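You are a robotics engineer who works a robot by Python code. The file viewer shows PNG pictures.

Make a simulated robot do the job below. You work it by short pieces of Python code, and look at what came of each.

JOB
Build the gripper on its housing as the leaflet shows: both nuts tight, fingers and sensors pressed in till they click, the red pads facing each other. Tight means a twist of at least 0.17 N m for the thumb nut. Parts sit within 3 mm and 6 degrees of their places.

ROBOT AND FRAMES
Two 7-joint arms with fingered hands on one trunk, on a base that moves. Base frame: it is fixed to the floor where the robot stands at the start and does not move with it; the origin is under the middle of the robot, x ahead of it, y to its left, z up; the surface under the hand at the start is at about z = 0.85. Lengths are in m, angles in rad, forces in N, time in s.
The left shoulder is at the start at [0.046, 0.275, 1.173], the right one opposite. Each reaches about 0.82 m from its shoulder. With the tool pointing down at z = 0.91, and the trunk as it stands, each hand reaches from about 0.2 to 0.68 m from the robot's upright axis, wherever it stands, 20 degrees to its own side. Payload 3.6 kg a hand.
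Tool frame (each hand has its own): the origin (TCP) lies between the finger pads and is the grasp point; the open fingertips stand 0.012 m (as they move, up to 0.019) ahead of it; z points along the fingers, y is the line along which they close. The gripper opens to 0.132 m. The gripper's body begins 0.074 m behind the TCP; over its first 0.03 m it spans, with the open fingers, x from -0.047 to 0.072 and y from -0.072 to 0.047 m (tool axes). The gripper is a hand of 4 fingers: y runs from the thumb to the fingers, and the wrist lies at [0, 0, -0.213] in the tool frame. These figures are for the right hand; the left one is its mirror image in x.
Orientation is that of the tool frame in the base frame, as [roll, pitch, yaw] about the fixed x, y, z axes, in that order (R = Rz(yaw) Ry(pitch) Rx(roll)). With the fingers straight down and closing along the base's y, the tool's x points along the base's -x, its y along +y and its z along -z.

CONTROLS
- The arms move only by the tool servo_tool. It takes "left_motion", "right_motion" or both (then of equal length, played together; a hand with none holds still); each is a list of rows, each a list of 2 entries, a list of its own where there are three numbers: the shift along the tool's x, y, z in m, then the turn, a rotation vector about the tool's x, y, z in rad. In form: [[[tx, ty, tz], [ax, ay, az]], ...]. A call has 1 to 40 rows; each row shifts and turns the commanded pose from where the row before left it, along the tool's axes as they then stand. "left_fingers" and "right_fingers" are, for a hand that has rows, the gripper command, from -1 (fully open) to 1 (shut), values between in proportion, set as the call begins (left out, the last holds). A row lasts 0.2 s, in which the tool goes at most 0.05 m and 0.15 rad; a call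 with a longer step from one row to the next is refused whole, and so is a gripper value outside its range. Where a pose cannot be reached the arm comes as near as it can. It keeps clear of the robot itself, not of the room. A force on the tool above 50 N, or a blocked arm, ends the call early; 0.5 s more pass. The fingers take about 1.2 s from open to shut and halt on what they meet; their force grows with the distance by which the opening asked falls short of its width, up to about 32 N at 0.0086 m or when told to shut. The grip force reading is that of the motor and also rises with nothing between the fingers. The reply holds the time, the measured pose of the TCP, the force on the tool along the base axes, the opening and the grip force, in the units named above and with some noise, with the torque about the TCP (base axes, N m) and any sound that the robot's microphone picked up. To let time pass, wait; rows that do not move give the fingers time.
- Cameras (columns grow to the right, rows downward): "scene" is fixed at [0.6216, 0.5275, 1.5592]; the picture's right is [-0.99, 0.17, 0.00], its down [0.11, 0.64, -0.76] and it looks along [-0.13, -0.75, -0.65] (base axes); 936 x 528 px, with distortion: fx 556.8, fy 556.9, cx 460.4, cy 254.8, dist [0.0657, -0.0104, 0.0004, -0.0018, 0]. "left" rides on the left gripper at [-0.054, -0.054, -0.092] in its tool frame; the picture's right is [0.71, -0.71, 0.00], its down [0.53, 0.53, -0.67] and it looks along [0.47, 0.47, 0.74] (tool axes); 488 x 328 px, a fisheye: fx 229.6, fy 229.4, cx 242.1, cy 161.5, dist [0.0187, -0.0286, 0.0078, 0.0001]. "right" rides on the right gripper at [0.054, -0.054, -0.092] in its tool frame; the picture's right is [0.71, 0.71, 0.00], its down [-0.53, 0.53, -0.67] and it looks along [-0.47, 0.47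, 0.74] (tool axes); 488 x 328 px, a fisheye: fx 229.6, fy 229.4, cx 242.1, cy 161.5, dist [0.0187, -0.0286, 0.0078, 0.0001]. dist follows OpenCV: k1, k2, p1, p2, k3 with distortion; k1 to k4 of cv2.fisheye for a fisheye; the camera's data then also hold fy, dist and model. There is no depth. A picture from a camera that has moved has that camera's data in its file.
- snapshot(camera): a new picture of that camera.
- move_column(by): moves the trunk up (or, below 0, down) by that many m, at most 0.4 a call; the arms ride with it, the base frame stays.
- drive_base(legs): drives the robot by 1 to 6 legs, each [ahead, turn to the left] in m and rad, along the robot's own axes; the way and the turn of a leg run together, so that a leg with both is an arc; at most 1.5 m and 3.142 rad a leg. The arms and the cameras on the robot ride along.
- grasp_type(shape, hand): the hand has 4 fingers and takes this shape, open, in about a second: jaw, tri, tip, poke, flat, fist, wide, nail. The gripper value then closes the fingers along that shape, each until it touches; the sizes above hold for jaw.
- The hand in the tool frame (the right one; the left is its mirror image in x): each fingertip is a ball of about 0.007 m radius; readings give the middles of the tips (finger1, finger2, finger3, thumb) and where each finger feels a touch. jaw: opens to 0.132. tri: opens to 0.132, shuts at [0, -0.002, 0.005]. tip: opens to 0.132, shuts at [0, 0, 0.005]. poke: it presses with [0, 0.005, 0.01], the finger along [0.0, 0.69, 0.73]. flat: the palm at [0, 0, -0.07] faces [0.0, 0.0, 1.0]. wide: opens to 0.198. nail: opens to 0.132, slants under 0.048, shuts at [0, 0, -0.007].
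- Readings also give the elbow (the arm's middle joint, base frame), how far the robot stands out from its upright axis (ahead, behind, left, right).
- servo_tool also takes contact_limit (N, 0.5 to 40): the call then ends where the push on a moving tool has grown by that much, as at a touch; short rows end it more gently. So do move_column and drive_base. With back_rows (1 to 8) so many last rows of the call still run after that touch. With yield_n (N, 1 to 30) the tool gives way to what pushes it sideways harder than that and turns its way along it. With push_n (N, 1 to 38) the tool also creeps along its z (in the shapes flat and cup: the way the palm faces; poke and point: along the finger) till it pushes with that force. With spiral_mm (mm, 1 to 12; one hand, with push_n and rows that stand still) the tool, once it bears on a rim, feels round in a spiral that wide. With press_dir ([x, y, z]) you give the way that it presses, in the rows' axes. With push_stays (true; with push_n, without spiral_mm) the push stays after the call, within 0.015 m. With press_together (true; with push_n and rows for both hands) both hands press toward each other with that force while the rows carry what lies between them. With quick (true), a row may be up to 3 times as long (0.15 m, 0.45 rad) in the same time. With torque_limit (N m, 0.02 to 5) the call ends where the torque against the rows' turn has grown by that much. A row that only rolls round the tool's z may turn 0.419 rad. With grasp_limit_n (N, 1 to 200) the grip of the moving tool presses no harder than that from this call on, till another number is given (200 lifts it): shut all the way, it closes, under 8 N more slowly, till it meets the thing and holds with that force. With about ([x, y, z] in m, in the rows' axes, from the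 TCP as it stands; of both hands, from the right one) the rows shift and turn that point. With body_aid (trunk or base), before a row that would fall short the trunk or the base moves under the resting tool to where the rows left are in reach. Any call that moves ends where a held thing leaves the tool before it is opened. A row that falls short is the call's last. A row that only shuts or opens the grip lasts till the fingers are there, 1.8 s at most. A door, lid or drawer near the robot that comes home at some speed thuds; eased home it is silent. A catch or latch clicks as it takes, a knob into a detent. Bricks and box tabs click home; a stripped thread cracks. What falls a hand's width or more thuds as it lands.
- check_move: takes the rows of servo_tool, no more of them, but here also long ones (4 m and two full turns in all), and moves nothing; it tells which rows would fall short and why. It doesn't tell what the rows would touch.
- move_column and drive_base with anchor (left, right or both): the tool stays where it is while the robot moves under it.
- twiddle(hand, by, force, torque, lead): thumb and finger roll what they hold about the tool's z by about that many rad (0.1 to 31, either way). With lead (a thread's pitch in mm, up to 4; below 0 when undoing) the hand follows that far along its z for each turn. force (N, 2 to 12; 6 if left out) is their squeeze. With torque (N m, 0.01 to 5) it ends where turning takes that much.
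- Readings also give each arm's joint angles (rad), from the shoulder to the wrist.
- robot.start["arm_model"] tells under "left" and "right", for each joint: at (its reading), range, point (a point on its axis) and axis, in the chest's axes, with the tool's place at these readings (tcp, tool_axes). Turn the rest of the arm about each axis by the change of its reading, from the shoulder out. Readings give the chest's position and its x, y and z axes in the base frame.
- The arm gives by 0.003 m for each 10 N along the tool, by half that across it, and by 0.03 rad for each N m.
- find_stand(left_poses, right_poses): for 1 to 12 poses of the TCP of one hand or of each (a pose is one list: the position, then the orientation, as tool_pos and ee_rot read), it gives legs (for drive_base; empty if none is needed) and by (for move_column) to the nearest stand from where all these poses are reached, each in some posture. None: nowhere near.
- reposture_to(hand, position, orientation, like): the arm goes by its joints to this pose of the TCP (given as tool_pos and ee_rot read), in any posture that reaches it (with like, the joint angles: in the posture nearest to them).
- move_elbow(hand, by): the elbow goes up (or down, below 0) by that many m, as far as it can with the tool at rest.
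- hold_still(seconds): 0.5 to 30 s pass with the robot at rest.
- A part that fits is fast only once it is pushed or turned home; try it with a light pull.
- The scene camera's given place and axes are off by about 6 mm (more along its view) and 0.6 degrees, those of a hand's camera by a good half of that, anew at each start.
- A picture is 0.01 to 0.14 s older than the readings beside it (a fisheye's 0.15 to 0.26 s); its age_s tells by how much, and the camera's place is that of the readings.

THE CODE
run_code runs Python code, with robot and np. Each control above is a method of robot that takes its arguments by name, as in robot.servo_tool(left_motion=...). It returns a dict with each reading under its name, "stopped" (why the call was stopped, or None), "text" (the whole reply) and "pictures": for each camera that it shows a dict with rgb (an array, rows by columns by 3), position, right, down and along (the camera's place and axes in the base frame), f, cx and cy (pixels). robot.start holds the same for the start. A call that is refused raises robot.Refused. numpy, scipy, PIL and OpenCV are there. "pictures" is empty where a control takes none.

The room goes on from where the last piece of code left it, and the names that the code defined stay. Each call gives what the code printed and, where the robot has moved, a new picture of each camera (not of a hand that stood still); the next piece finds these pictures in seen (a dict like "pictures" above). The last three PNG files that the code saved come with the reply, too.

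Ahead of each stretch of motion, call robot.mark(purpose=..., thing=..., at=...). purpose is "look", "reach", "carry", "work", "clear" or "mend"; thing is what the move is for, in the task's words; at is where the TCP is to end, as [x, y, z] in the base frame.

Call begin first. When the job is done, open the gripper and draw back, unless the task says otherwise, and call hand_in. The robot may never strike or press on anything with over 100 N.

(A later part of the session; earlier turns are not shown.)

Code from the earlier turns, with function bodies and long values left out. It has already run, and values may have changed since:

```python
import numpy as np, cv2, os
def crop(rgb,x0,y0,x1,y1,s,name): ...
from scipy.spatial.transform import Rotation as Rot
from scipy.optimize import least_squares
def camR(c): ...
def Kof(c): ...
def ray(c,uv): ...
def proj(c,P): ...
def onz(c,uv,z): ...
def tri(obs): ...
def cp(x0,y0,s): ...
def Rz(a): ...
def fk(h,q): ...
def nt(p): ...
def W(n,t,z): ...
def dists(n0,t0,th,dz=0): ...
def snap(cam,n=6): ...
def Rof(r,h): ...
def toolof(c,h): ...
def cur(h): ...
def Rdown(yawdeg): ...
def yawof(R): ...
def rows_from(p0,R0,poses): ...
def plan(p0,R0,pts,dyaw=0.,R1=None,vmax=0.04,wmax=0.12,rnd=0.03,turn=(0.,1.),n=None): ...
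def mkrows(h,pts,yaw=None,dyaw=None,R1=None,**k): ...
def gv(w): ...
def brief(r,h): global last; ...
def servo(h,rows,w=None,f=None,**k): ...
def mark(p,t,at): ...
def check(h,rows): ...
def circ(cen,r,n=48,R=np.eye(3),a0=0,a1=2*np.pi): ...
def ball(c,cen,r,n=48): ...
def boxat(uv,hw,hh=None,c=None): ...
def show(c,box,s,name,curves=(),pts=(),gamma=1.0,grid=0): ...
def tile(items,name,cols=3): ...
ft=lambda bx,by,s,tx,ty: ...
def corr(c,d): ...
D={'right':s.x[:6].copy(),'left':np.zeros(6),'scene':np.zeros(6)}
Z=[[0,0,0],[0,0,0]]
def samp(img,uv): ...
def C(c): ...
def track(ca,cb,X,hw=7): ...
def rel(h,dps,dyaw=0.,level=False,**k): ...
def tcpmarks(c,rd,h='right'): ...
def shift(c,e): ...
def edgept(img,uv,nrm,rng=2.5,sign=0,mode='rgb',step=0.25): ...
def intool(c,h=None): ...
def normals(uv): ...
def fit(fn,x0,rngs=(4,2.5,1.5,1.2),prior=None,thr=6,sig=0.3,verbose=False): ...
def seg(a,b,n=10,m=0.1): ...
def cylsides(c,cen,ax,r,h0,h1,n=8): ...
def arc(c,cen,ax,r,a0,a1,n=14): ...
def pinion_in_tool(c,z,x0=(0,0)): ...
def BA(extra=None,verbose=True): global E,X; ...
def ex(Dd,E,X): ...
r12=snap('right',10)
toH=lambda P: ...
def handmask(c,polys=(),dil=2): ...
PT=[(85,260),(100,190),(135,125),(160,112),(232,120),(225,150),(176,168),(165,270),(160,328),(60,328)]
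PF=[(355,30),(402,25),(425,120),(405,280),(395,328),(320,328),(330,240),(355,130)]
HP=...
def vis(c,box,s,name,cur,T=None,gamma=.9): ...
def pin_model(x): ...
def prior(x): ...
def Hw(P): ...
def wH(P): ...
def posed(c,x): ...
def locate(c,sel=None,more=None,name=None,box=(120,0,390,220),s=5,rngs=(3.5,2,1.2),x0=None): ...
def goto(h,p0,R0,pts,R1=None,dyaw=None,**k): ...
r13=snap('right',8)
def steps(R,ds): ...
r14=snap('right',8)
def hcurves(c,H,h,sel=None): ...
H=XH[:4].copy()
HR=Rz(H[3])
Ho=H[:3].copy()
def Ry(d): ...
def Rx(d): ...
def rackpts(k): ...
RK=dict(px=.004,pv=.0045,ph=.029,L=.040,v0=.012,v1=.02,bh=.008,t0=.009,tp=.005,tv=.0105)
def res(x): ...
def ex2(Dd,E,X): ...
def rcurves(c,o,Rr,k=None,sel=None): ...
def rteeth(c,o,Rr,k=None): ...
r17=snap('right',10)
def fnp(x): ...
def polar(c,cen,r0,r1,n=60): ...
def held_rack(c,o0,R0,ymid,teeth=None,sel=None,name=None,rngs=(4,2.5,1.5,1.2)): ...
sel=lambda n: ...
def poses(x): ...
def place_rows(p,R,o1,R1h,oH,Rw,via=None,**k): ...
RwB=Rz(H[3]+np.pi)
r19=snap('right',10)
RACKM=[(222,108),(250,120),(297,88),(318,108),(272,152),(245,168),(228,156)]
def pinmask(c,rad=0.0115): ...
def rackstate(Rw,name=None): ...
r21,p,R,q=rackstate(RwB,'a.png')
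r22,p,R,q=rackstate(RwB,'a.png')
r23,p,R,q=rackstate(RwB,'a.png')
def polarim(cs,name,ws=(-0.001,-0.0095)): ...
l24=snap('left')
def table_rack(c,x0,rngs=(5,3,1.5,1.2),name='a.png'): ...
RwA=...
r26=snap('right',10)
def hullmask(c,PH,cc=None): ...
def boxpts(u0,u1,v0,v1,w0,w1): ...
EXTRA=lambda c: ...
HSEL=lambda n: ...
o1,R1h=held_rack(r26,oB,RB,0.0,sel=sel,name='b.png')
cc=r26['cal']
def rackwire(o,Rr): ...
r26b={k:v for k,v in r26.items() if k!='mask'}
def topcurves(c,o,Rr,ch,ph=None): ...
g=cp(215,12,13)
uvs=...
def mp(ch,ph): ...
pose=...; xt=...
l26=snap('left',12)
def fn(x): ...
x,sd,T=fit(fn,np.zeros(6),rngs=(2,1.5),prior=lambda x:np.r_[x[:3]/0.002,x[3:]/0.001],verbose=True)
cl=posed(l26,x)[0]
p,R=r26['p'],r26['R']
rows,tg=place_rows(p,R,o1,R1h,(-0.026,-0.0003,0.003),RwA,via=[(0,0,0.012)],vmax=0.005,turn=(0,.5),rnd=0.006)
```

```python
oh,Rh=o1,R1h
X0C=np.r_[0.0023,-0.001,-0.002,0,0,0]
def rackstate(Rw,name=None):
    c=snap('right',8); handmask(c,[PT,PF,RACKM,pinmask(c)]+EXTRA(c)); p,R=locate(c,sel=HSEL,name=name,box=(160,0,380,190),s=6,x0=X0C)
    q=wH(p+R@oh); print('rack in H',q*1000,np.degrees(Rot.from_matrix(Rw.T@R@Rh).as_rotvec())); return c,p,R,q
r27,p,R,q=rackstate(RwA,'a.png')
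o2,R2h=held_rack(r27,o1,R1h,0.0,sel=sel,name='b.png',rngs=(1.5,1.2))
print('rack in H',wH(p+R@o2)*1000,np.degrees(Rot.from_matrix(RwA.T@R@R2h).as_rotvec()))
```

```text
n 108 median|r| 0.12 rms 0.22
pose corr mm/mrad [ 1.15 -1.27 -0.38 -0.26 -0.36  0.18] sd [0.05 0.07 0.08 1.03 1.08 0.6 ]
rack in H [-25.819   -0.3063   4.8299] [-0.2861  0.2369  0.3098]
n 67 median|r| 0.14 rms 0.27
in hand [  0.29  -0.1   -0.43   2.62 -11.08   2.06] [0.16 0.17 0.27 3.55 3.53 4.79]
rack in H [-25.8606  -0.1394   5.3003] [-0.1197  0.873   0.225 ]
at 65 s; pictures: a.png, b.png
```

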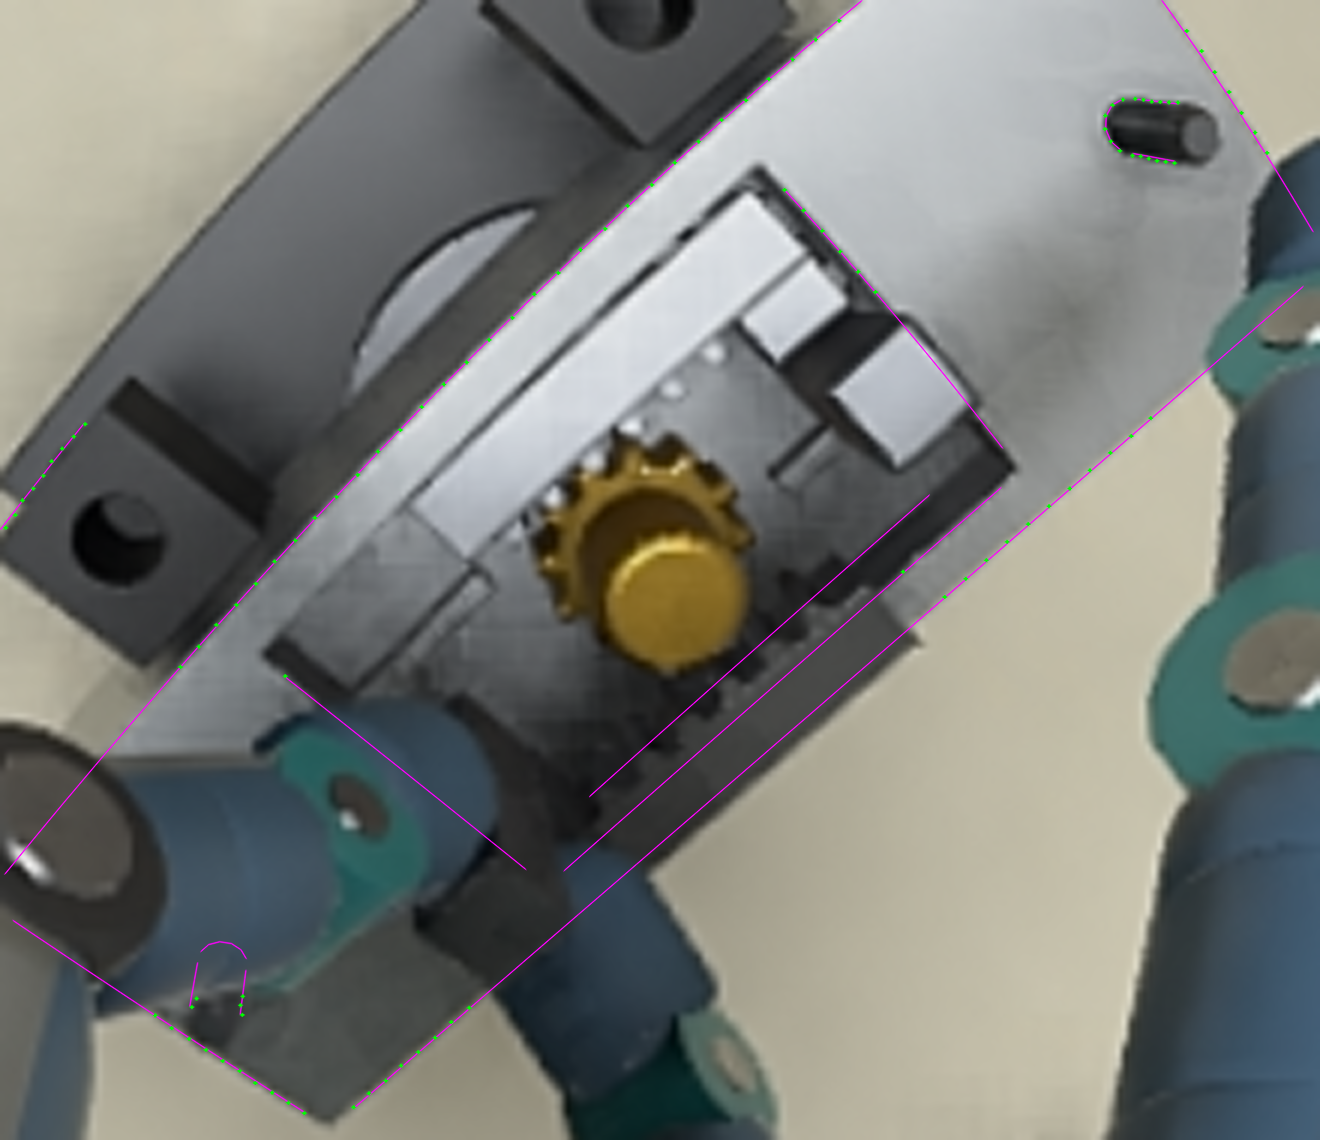

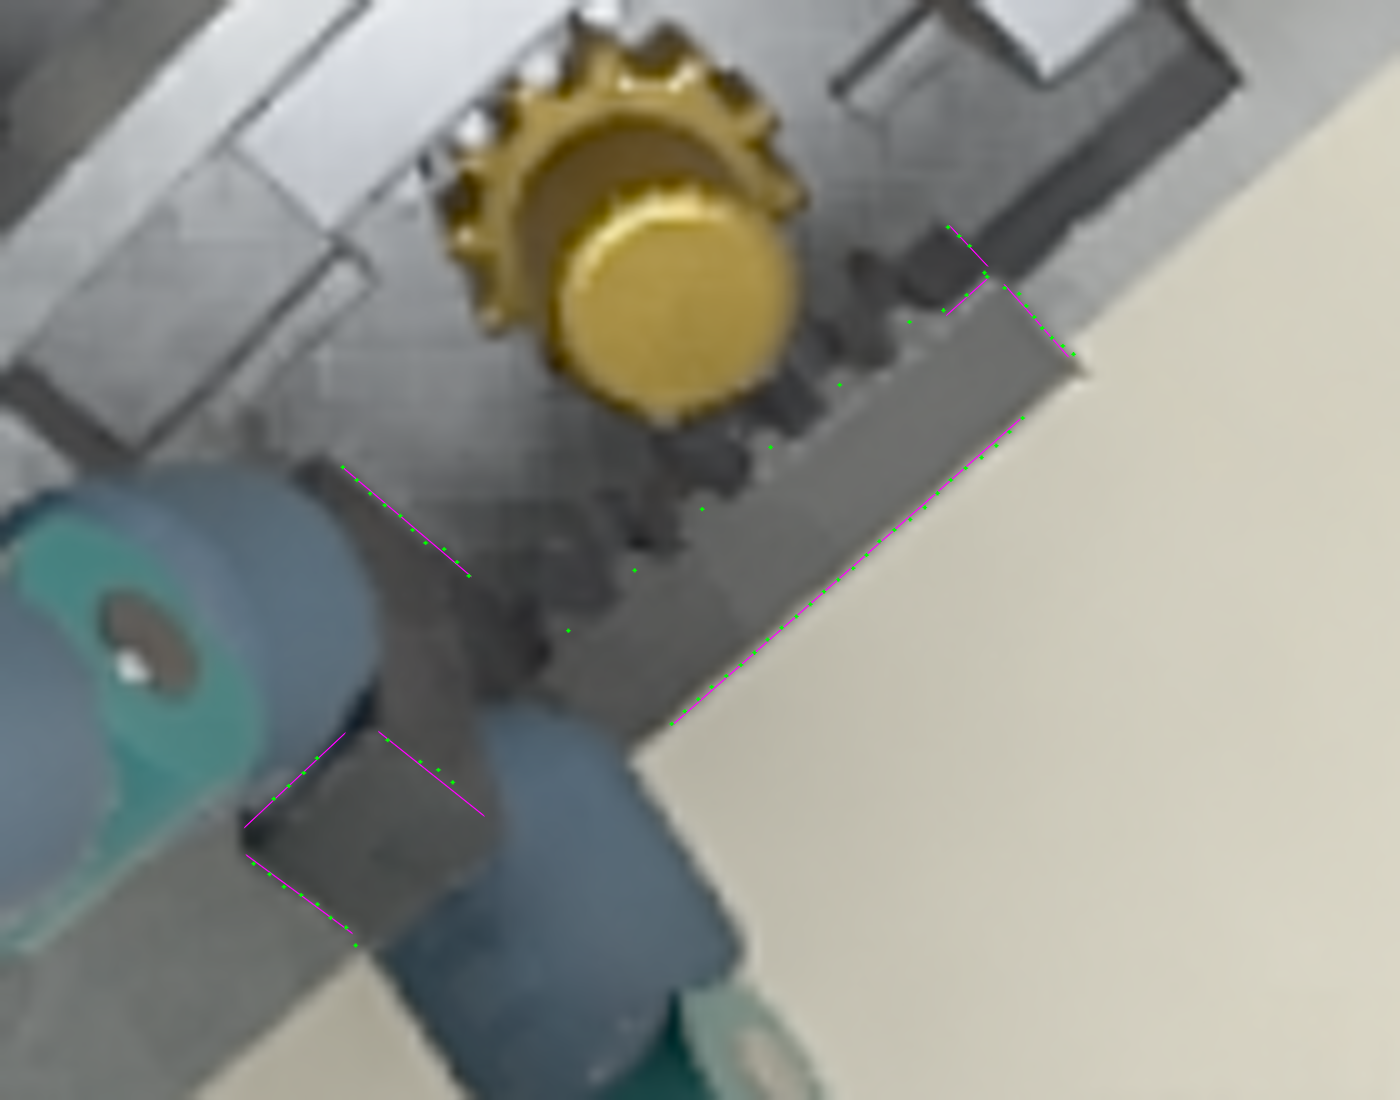

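```python
rows=steps(R,[HR@[0,-0.0002,-.0015]]+[[0,0,-.0025]]*2+[[0,0,-.002]]*4+[[0,0,-.0015],[0,0,-.001]])
r=servo('right',rows,contact_limit=3)
```

```text
t 66.5 stopped: stopped in row 7 (right hand): the force on the tool changed by as much as was asked; the commanded pose now lies on the row's line, as far along as the tool got | tool_pos=[0.4356, -0.2583, 0.9356] wrist_force=[1.3, -0.3, 1.9] moment=[-0.04, 0.0, -0.03] width=0.0059 gripper_force=18.4 joint angles=[1.1, 0.873, -0.963, 2.381, -1.749, 1.684, -0.808]
   > right_touch: [-, [0.0, 0.0051, 0.005], -, [-0.0001, -0.005, 0.0037]]
   > right joints allow a turn about the tool's z of: [3.84, -2.094]
   > stopped in row 7 (right hand): the force on the tool changed by as much as was asked; the commanded pose now lies on the row's line, as far along as the tool got
   pose [ 0.4354 -0.2574  0.9369] yaw 68.40 z [ 0.0286  0.118  -0.9926] tips [[0.0844, -0.0002, -0.0001], [0.0, 0.0083, 0.005], [-0.0845, 0.0004, 0.0001], [-0.0001, -0.0081, 0.0037]]
at 66 s; pictures: scene, right
```

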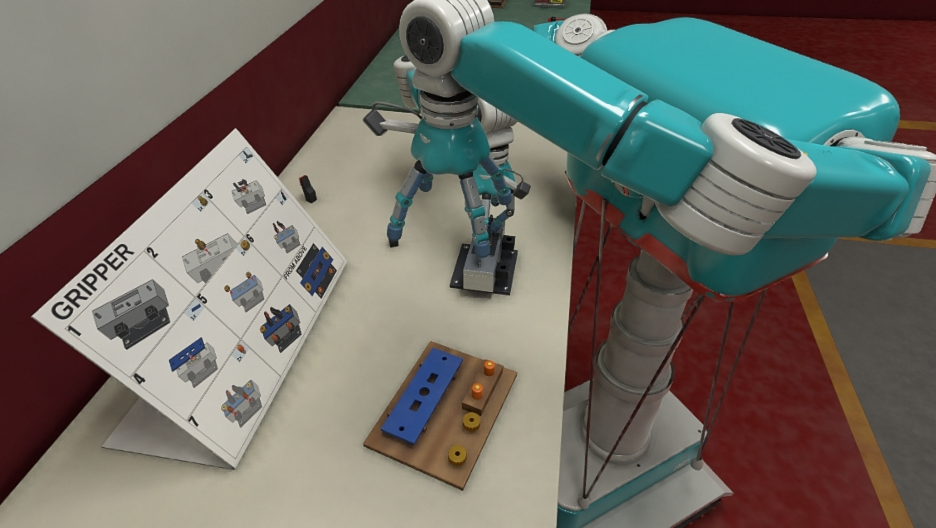

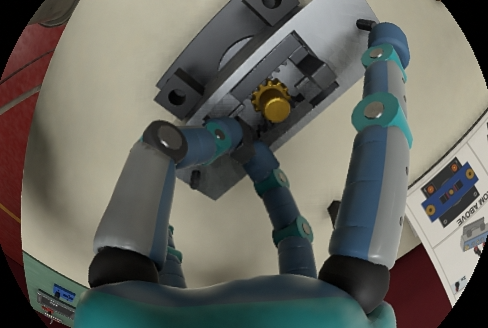

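```python
r28,p,R,q=rackstate(RwA)
o3,R3h=held_rack(r28,o2,R2h,0.0,sel=sel,rngs=(2.5,1.5,1.2))
print('rack in H',wH(p+R@o3)*1000,np.degrees(Rot.from_matrix(RwA.T@R@R3h).as_rotvec()))
VS=[r26,r27,r28]; VSb=[{k:v for k,v in c.items() if k!='mask'} for c in VS]
def pose(x): return Hw(x[:3]),RwB@Rot.from_rotvec(x[3:6]).as_matrix()
for free in ('tilt','both'):
    def pr(x): return np.r_[(x[6]-0.0003)/0.0002,(x[7]-RK['ph'])/(0.0005 if free=='tilt' else 0.02)]
    x,sd,T=fit(lambda x:[(c,uv,{}) for c in VSb for uv in topcurves(c['cal'],*pose(x),x[6],x[7])],xt,rngs=(1.5,1.2,1.),prior=pr,verbose=True)
    print(free,x[:3]*1000,np.degrees(x[3:6]),x[6:]*1000,sd*1000)
show(r28,(205,25,345,175),9,'a.png',[proj(r28['cal'],P) for P in rackwire(*pose(x))],gamma=.8);
```

```text
n 113 median|r| 0.13 rms 0.22
pose corr mm/mrad [ 1.79 -1.06 -2.09 -0.91  0.15  1.05] sd [0.04 0.06 0.07 1.   1.05 0.59]
rack in H [-25.7368   0.4397  -8.3131] [-0.4959  0.2411  0.2685]
n 69 median|r| 0.18 rms 0.35
in hand [ 0.09  0.66 -0.22 -0.09  2.33  4.21] [0.17 0.17 0.27 3.84 3.98 5.11]
rack in H [-25.666   -0.0452  -7.628 ] [-0.3046  0.7479 -0.0596]
n 303 median|r| 0.23 rms 0.48
tilt [ 26.5171  -1.1946 -10.0689] [ 6.1892 -1.1015 -0.7062] [ 0.0762 28.6172] [0.0558 0.0796 0.3145 6.7647 3.631  1.9685 0.0208 0.3151]
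n 303 median|r| 0.2 rms 0.45
both [ 26.3639  -0.8376 -10.9315] [ 3.3506 -2.1065 -0.9383] [ 0.0325 26.5645] [0.0665 0.0887 0.3197 8.553  4.7834 2.2057 0.0212 0.298 ]
at 66 s; pictures: a.png
```

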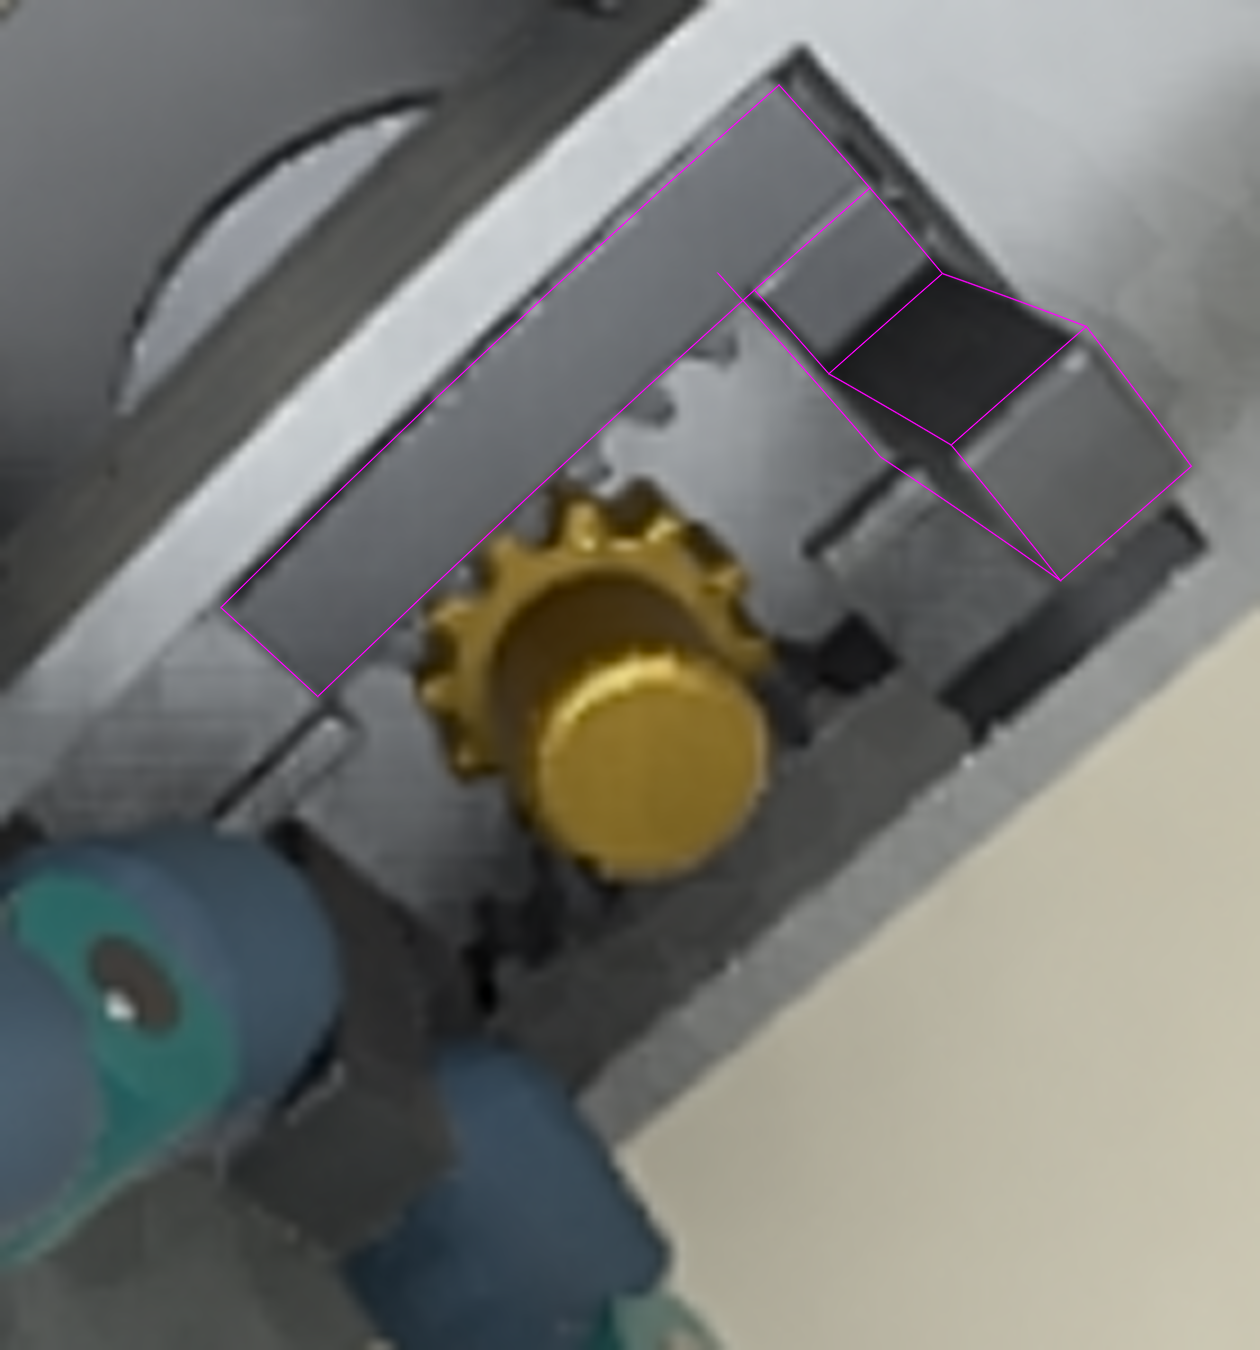

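```python
p0_=p.copy()
mark('work','second rack',p+HR@[0,-0.0015,-0.0035])
r=servo('right',steps(R,[HR@[0,-0.0008,0.0003],HR@[0,-0.0008,0],HR@[0,-0.0006,0]]),contact_limit=4)
r=servo('right',steps(R,[[0,0,-.001]]*5),contact_limit=3)
```

```text
t 67.6 stopped: None | tool_pos=[0.4369, -0.26, 0.9353] wrist_force=[-1.3, 0.4, -0.9] moment=[0.04, 0.0, 0.02] width=0.0059 gripper_force=18.5 joint angles=[1.096, 0.88, -0.962, 2.375, -1.749, 1.679, -0.82]
   > right_touch: [-, [-0.0004, 0.0047, 0.0046], -, [-0.0006, -0.0048, 0.0041]]
   > right joints allow a turn about the tool's z of: [3.84, -2.094]
   pose [ 0.4374 -0.2593  0.935 ] yaw 68.47 z [ 0.0239  0.119  -0.9926] tips [[0.0844, -0.0002, -0.0001], [0.001, 0.0087, 0.0047], [-0.0845, 0.0004, 0.0001], [-0.0001, -0.0089, 0.0044]]
t 69.2 stopped: stopped in row 5 (right hand): the force on the tool changed by as much as was asked; the commanded pose now lies on the row's line, as far along as the tool got | tool_pos=[0.4366, -0.2576, 0.9331] wrist_force=[-1.6, 0.6, 1.4] moment=[-0.01, 0.02, -0.02] width=0.0058 gripper_force=17.9 joint angles=[1.093, 0.878, -0.967, 2.375, -1.758, 1.677, -0.82]
   > right_touch: [-, [-0.0001, 0.0049, 0.005], -, [0.0004, -0.0047, 0.0045]]
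   > right joints allow a turn about the tool's z of: [3.84, -2.094]
   > stopped in row 5 (right hand): the force on the tool changed by as much as was asked; the commanded pose now lies on the row's line, as far along as the tool got
   pose [ 0.4383 -0.2583  0.9328] yaw 68.55 z [ 0.0252  0.1191 -0.9926] tips [[0.0844, -0.0002, -0.0001], [0.001, 0.0087, 0.0047], [-0.0845, 0.0004, 0.0001], [-0.0007, -0.0078, 0.0052]]
at 69 s; pictures: scene, right
```

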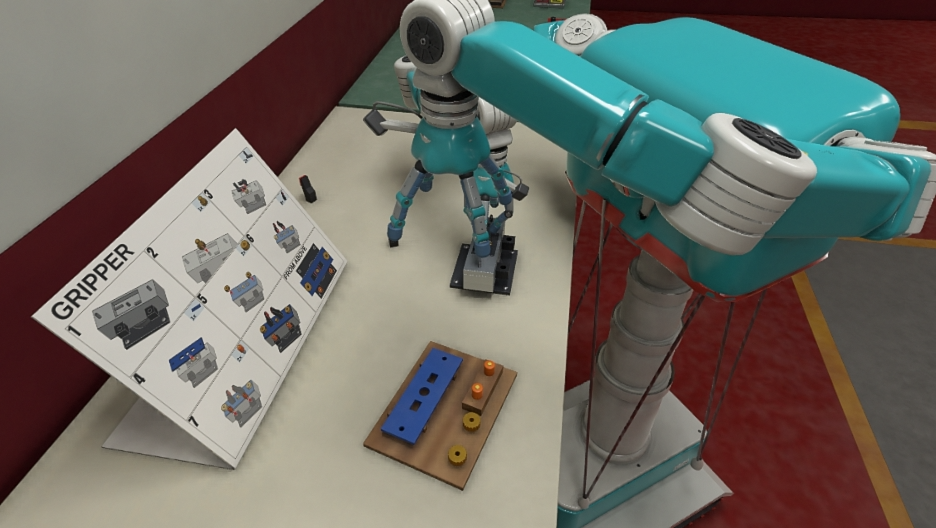

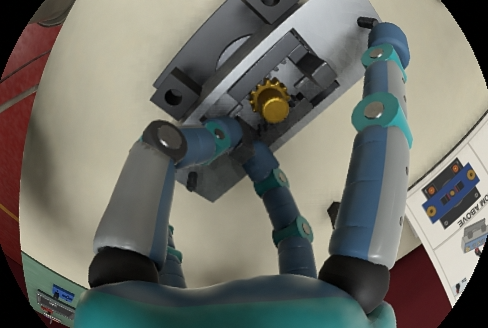

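```python
oh,Rh=o3,R3h
r29,p,R,q=rackstate(RwA); print('hand moved',HR.T@(p-p0_)*1000)
o4,R4h=held_rack(r29,o3,R3h,0.0,sel=sel,rngs=(2.5,1.5,1.2))
print('rack in H',wH(p+R@o4)*1000,np.degrees(Rot.from_matrix(RwA.T@R@R4h).as_rotvec()))
tile([(c,(215,55,340,175),6,[],[],.7) for c in (r28,r29)],'a.png',2)
```

```text
n 113 median|r| 0.14 rms 0.26
pose corr mm/mrad [ 0.78 -0.76 -1.04 -0.38 -0.18 -0.23] sd [0.04 0.06 0.07 1.   1.05 0.58]
rack in H [-25.537   -1.914  -10.6349] [-0.128   0.7208  0.038 ]
hand moved [ 0.117  -1.9548 -3.0088]
n 73 median|r| 0.2 rms 0.46
in hand [ -0.11  -0.48   0.14 -18.18  14.99  -5.93] [0.16 0.17 0.28 4.13 3.64 5.34]
rack in H [-25.2526  -1.904  -10.7771] [-1.2054 -0.1406  0.226 ]
at 69 s; pictures: a.png
```

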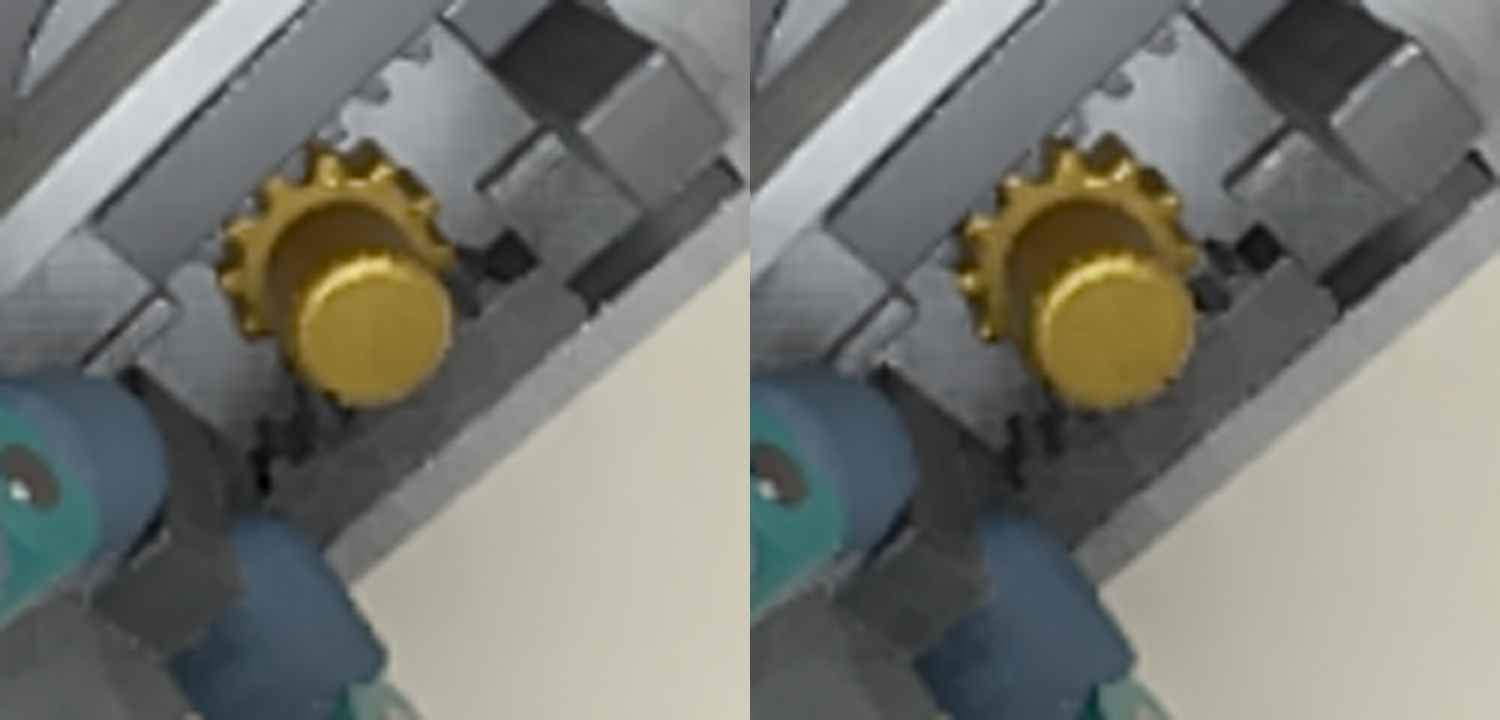

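```python
# rescale the housing model (studs 132 mm apart, as the cover's holes) and refit its place
sc_=0.066/HP['su']
for k in HP: HP[k]*=sc_
ALL=[(r12,lambda n:n not in('ribbase-1','ribtop-1')),(r13,lambda n:not n.startswith('pin') and n not in('ribbase-1','ribtop-1'))]+[(c,HSEL) for c in (r14,r17,r19,r21,r22,r23,r26,r27,r28,r29)]
def refit_all():
    global H,HR,Ho
    def unp(x): return x[:4],x[4:10],x[10:].reshape(-1,6)
    def fn(x):
        Hh,d,e=unp(x); D['right']=d; return [(c,uv,o) for (c,se),ei in zip(ALL,e) for n,uv,o in hcurves(posed(c,ei)[0],Hh,HP,se)]
    d0=D['right'].copy(); e0=[np.r_[c['p']-toolof(c,'right')[0],0,0,0] for c,_ in ALL]
    def pr(x):
        Hh,d,e=unp(x); return np.r_[(e/np.array([.0007]*3+[.001]*3)).ravel(),(d-d0)/np.array([.0004,.0009,.001,.002,.002,.002])]
    x,sd,T=fit(fn,np.r_[H-[0,0,.0013,0],d0,np.ravel(e0)],rngs=(1.5,1.),prior=pr,verbose=True); H,D['right'],e=unp(x); H=H.copy(); HR=Rz(H[3]); Ho=H[:3].copy()
    for (c,_),ei in zip(ALL,e): c['cal'],c['p'],c['R']=posed(c,ei)
    print(H[:3],np.degrees(H[3]),D['right']*1000,np.round(e[:,:3]*1000,1).tolist())
import time; t0=time.time(); refit_all(); print(time.time()-t0)
p,R=r29['p'],r29['R']; o4,R4h=held_rack(r29,o4,R4h,0.0003,sel=sel,rngs=(1.5,1.2)); print('rack A in H',wH(p+R@o4)*1000)
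RwA=Rz(H[3]); RwB=Rz(H[3]+np.pi); X0C=np.zeros(6)
```

```text
n 1515 median|r| 0.13 rms 0.29
[ 0.4456 -0.2331  0.9141] 68.8167319492987 [ 1.0174 -0.0798  6.6133  0.0467 -2.1994  1.4441] [[0.5, -0.8, 1.1], [-0.5, 1.1, 0.3], [-0.3, 0.6, -0.6], [1.3, -2.2, 2.1], [0.6, -0.3, 1.2], [-0.8, 1.3, 1.3], [-0.6, 0.3, -1.1], [-0.8, -0.1, -0.5], [0.9, 0.0, -1.8], [-0.2, -0.2, 0.2], [0.4, 0.0, -1.6], [-0.5, 0.3, -0.6]]
133.33917546272278
n 71 median|r| 0.18 rms 0.45
in hand [ 0.15  0.48  0.    7.09 -6.05  3.03] [0.17 0.18 0.28 4.02 3.72 5.36]
rack A in H [-25.063   -1.4014  -9.5475]
at 69 s; pictures: none, as the robot has not moved
```

```python
mark('clear','second rack',p+[0,0,0.022])
r=servo('right',[[(R.T@(HR@[0,0.0007,0.0])).tolist(),[0,0,0]]],f=1,grasp_limit_n=4)
r=servo('right',[Z],w=0.021)
p,R=cur('right'); R1=Rdown(np.degrees(H[3]))@Ry(-5); tg=Hw((0.0266,0.002,0.041))
rows=goto('right',p,R,[p+[0,0,0.027],tg+[0,0,0.005],tg],R1,vmax=0.012,turn=(0.25,0.9),rnd=0.012); check('right',rows)
mark('mend','first rack',tg)
r=servo('right',rows)
```

```text
t 69.8 stopped: None | tool_pos=[0.4366, -0.2576, 0.9332] wrist_force=[-1.8, 0.4, 1.0] moment=[-0.02, 0.0, 0.02] width=0.0048 gripper_force=6.0 joint angles=[1.093, 0.878, -0.967, 2.375, -1.758, 1.677, -0.82]
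   > right_touch: [-, [-0.0003, 0.0033, 0.0055], -, [-0.0006, -0.0059, 0.0053]]
   > right joints allow a turn about the tool's z of: [3.84, -2.094]
   pose [ 0.4384 -0.2583  0.933 ] yaw 68.52 z [ 0.0251  0.1192 -0.9925] tips [[0.0844, -0.0002, -0.0001], [0.001, 0.0087, 0.0047], [-0.0845, 0.0004, 0.0001], [-0.0001, -0.01, 0.0054]]
t 71.3 stopped: None | tool_pos=[0.4383, -0.259, 0.9327] wrist_force=[-0.2, 0.6, -0.1] moment=[0.02, -0.05, 0.02] width=0.0204 gripper_force=0.0 joint angles=[1.091, 0.878, -0.967, 2.375, -1.759, 1.677, -0.822]
   > right joints allow a turn about the tool's z of: [3.84, -2.094]
   pose [ 0.4368 -0.258   0.932 ] yaw 68.43 z [ 0.0245  0.1179 -0.9927] tips [[0.0941, -0.0002, -0.0081], [0.0, 0.0171, 0.0059], [-0.0959, 0.0002, -0.0089], [-0.0001, -0.0177, 0.0051]]
9 rows: every row is in reach
right fingertips at the last pose, as now bent (base frame): [[0.489, -0.12, 0.956], [0.47, -0.215, 0.95], [0.42, -0.297, 0.973], [0.437, -0.202, 0.951]]
t 73.4 stopped: None | tool_pos=[0.4547, -0.2076, 0.9564] wrist_force=[0.4, 0.4, -0.6] moment=[0.0, 0.01, 0.0] width=0.0204 gripper_force=0.1 joint angles=[1.377, 0.696, -1.136, 2.054, -1.55, 1.726, -0.829]
   > right joints allow a turn about the tool's z of: [3.84, -2.094]
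   pose [ 0.4546 -0.2097  0.9563] yaw 68.32 z [-0.0372 -0.0732 -0.9966] tips [[0.0952, 0.0, -0.0103], [0.0, 0.0171, 0.0059], [-0.0959, 0.0002, -0.0089], [-0.0001, -0.0177, 0.0051]]
at 73 s; pictures: scene, right
```

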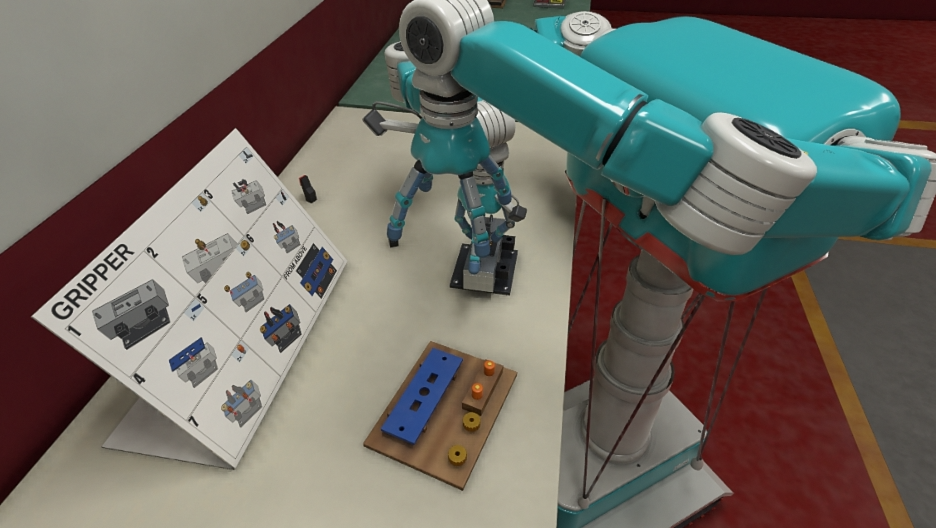

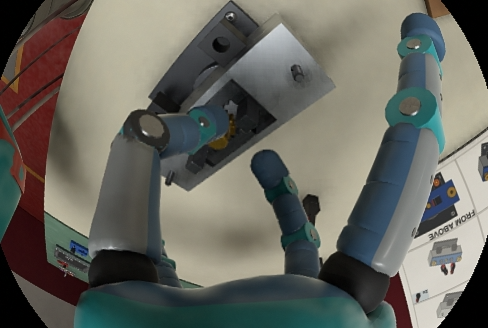

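```python
r30=snap('right',8); l30=snap('left',8)
EXTRA=lambda c:[hullmask(c,boxpts(.019,.033,-.007,.009,-.009,.023)),hullmask(c,boxpts(-.032,-.019,-.007,.007,-.009,.023))]
HSEL=lambda n:not n.startswith(('pin','rib','pkfloor'))
handmask(r30,[PT,PF,pinmask(r30)]+EXTRA(r30))
p,R=locate(r30,sel=HSEL)
cc=r30['cal']; show(r30,(160,30,330,170),9,'a.png',[proj(cc,P) for P in rackwire(Hw((0.0266,0.0006,-0.0096)),RwB)+rackwire(Hw((-0.025,-0.001,-0.0096)),RwA)],gamma=.8);
show(l30,(365,28,415,70),16,'b.png',[proj(cl,P) for P in rackwire(Hw((-0.025,-0.001,-0.0096)),RwA)],gamma=.7);
```

```text
n 147 median|r| 0.11 rms 0.3
pose corr mm/mrad [-0.58  0.96  1.13  0.1   0.92  0.57] sd [0.06 0.06 0.1  0.98 1.08 0.64]
at 73 s; pictures: a.png, b.png
```

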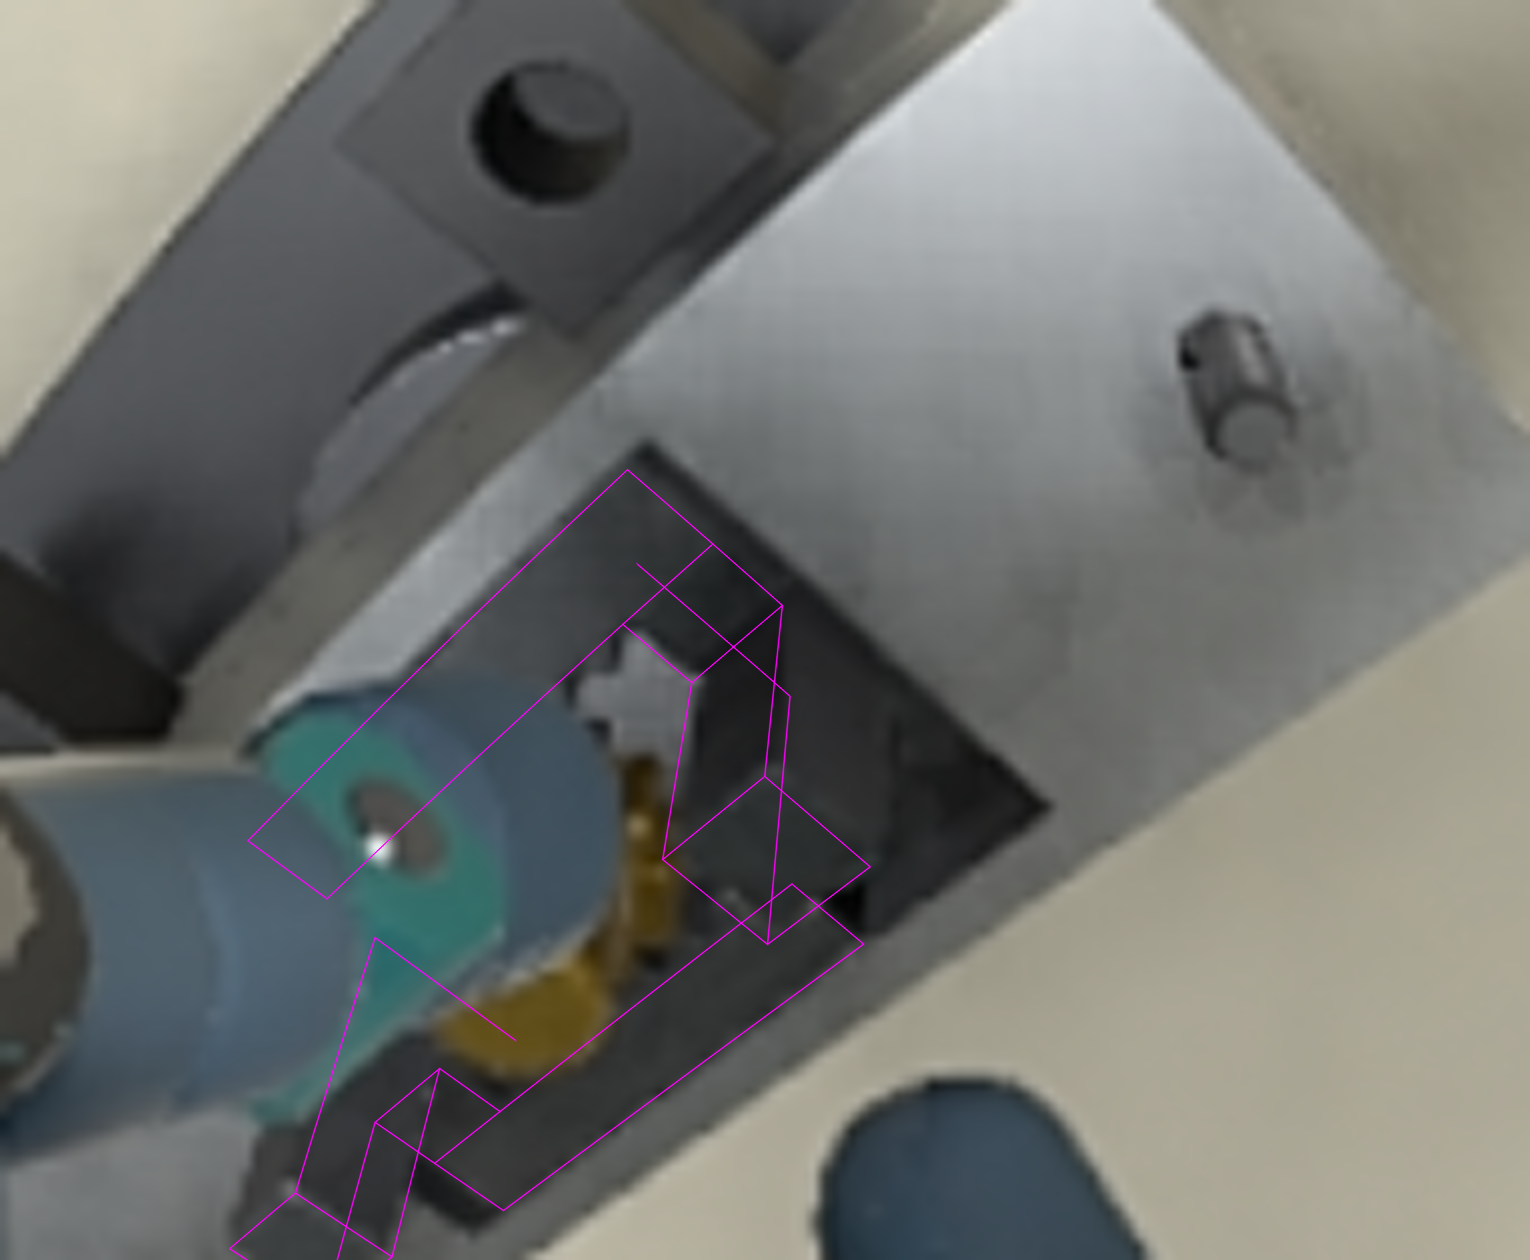

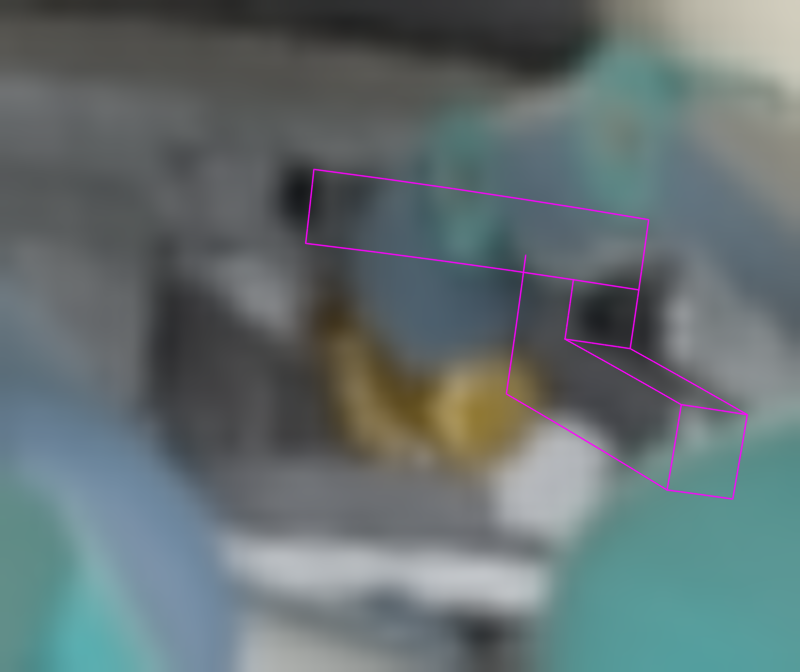

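```python
r30n=snap('right',30); c2=dict(r30n); c2['rgbf']=np.clip((r30n['rgbf']-15)*3.2,0,255)
tile([(c2,(215,70,285,145),11,[],[],.9),(c2,(215,70,285,145),11,[proj(cc,P) for P in rackwire(Hw((0.0266,0.0006,-0.0096)),RwB)],[],.9)],'a.png',2)
# the first rack again, with the corrected housing scale
VSb=[{k:v for k,v in c.items() if k!='mask'} for c in (r26,r27,r28,r29)]
for free in ('tilt','both'):
    def pr(x): return np.r_[(x[6]-0.0003)/0.0002,(x[7]-RK['ph'])/(0.0003 if free=='tilt' else 0.02)]
    x,sd,T=fit(lambda x:[(c,uv,{}) for c in VSb for uv in topcurves(c['cal'],*pose(x),x[6],x[7])],xt,rngs=(1.5,1.2,1.),prior=pr,verbose=True)
    o_,R_=pose(x); print(free,x[:3]*1000,np.degrees(x[3:6]),x[6:]*1000,'top',wH(o_+R_@[0,0,x[7]])*1000)
```

```text
n 365 median|r| 0.26 rms 0.56
tilt [26.7527 -0.7273 -8.5264] [ 6.8847 -1.1425 -0.3967] [ 0.011  30.6874] top [27.3758  2.9489 21.9336]
n 364 median|r| 0.24 rms 0.49
both [26.5034 -0.2679 -9.7147] [ 2.9295 -2.427  -0.8682] [ 0.0083 26.2307] top [27.6238  1.0638 16.4583]
at 73 s; pictures: a.png
```

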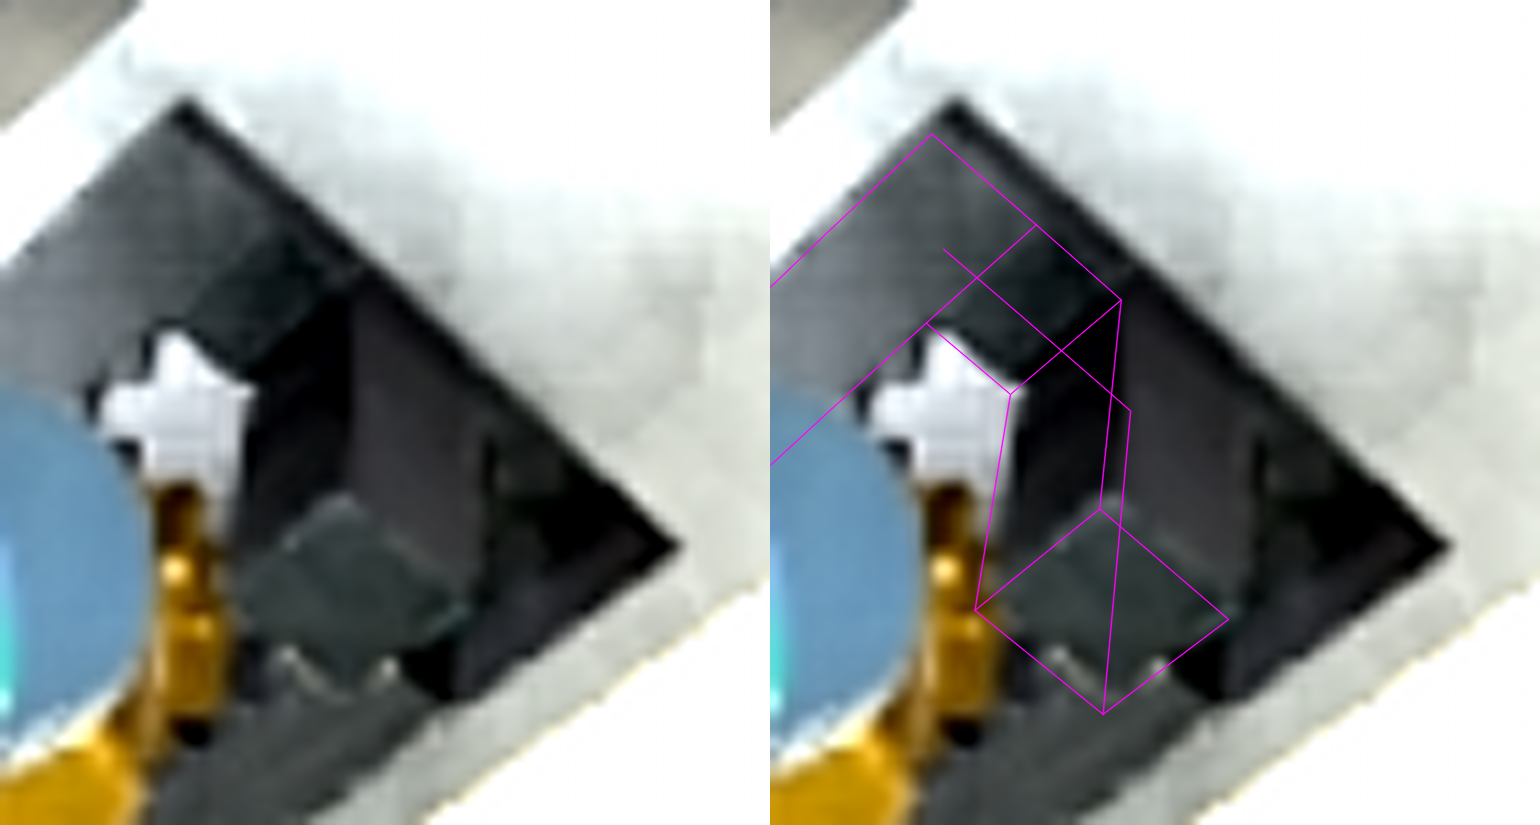

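```python
g=cp(215,70,11); u30=g(348,597)
u26=cp(215,12,13)(1091,563); u27=cp(160,0,6)(902,396); u28=cp(205,25,9)(1070,457); u29=ft(215,55,6,750,0)(1410,125)
for n,c,u_ in (('26',r26,u26),('27',r27,u27),('28',r28,u28),('29',r29,u29),('30',r30,u30)):
    print(n,wH(c['cal']['position'])*1000,[np.round(wH(onz(c['cal'],u_,Ho[2]+w))*1000,1).tolist() for w in (0.017,0.0214,0.024)])
P_,e_=tri([(r26['cal'],u26),(r27['cal'],u27),(r28['cal'],u28),(r29['cal'],u29)]); print(wH(P_)*1000,e_)
P_,e_=tri([(r26['cal'],u26),(r28['cal'],u28),(r30['cal'],u30)]); print(wH(P_)*1000,e_)
l30n=snap('left',30)
def fn(x): return [(l30n,uv,o) for n,uv,o in hcurves(posed(l30n,x)[0],H,HP,lambda n:n in('long-1','end-1','long1','end1'))]
handmask(l30n); x,sd,T=fit(fn,np.zeros(6),rngs=(2,1.5),prior=lambda x:np.r_[x[:3]/0.002,x[3:]/0.001],verbose=True); cl30=posed(l30n,x)[0]; print(x*1000)
tile([(c,(365,28,415,70),16,[proj(k,P) for P in rackwire(Hw((0.0272,0.0006,-0.0096)),RwB)[:1]],[],.6) for c,k in ((l24,cl),(l30n,cl30))],'a.png',2)
c2['rgbf']=np.clip((r30n['rgbf']-10)*2.2,0,255)
show(c2,(165,105,265,195),12,'b.png',[proj(cc,P) for P in rackwire(Hw((-0.025,-0.001,-0.0096)),RwA)[:2]],gamma=.9);
```

```text
26 [ 17.8296  47.0313 143.997 ] [[27.3, 1.4, 17.0], [27.0, 3.0, 21.4], [26.8, 3.9, 24.0]]
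27 [ 14.7845  47.6042 128.3396] [[27.4, 1.2, 17.0], [26.9, 3.1, 21.4], [26.6, 4.1, 24.0]]
28 [ 14.8704  48.7757 114.9065] [[28.0, -0.5, 17.0], [27.4, 1.7, 21.4], [27.1, 3.0, 24.0]]
29 [ 14.8555  46.5638 112.0349] [[28.1, -1.3, 17.0], [27.5, 0.9, 21.4], [27.1, 2.2, 24.0]]
30 [ 84.9024  49.9528 126.622 ] [[25.6, -1.3, 17.0], [28.0, 0.8, 21.4], [29.4, 2.0, 24.0]]
[25.7785  7.6775 33.7773] [[-0.7, 0.0], [1.2, 0.5], [0.4, 0.4], [-0.8, -1.1]]
[27.4257  1.3883 20.3901] [[1.9, 1.2], [-0.5, -0.2], [-1.4, -1.1]]
n 43 median|r| 0.12 rms 0.48
[ 0.0347  0.2005 -0.9987  0.0233  0.0213 -0.9123]
at 73 s; pictures: a.png, b.png
```

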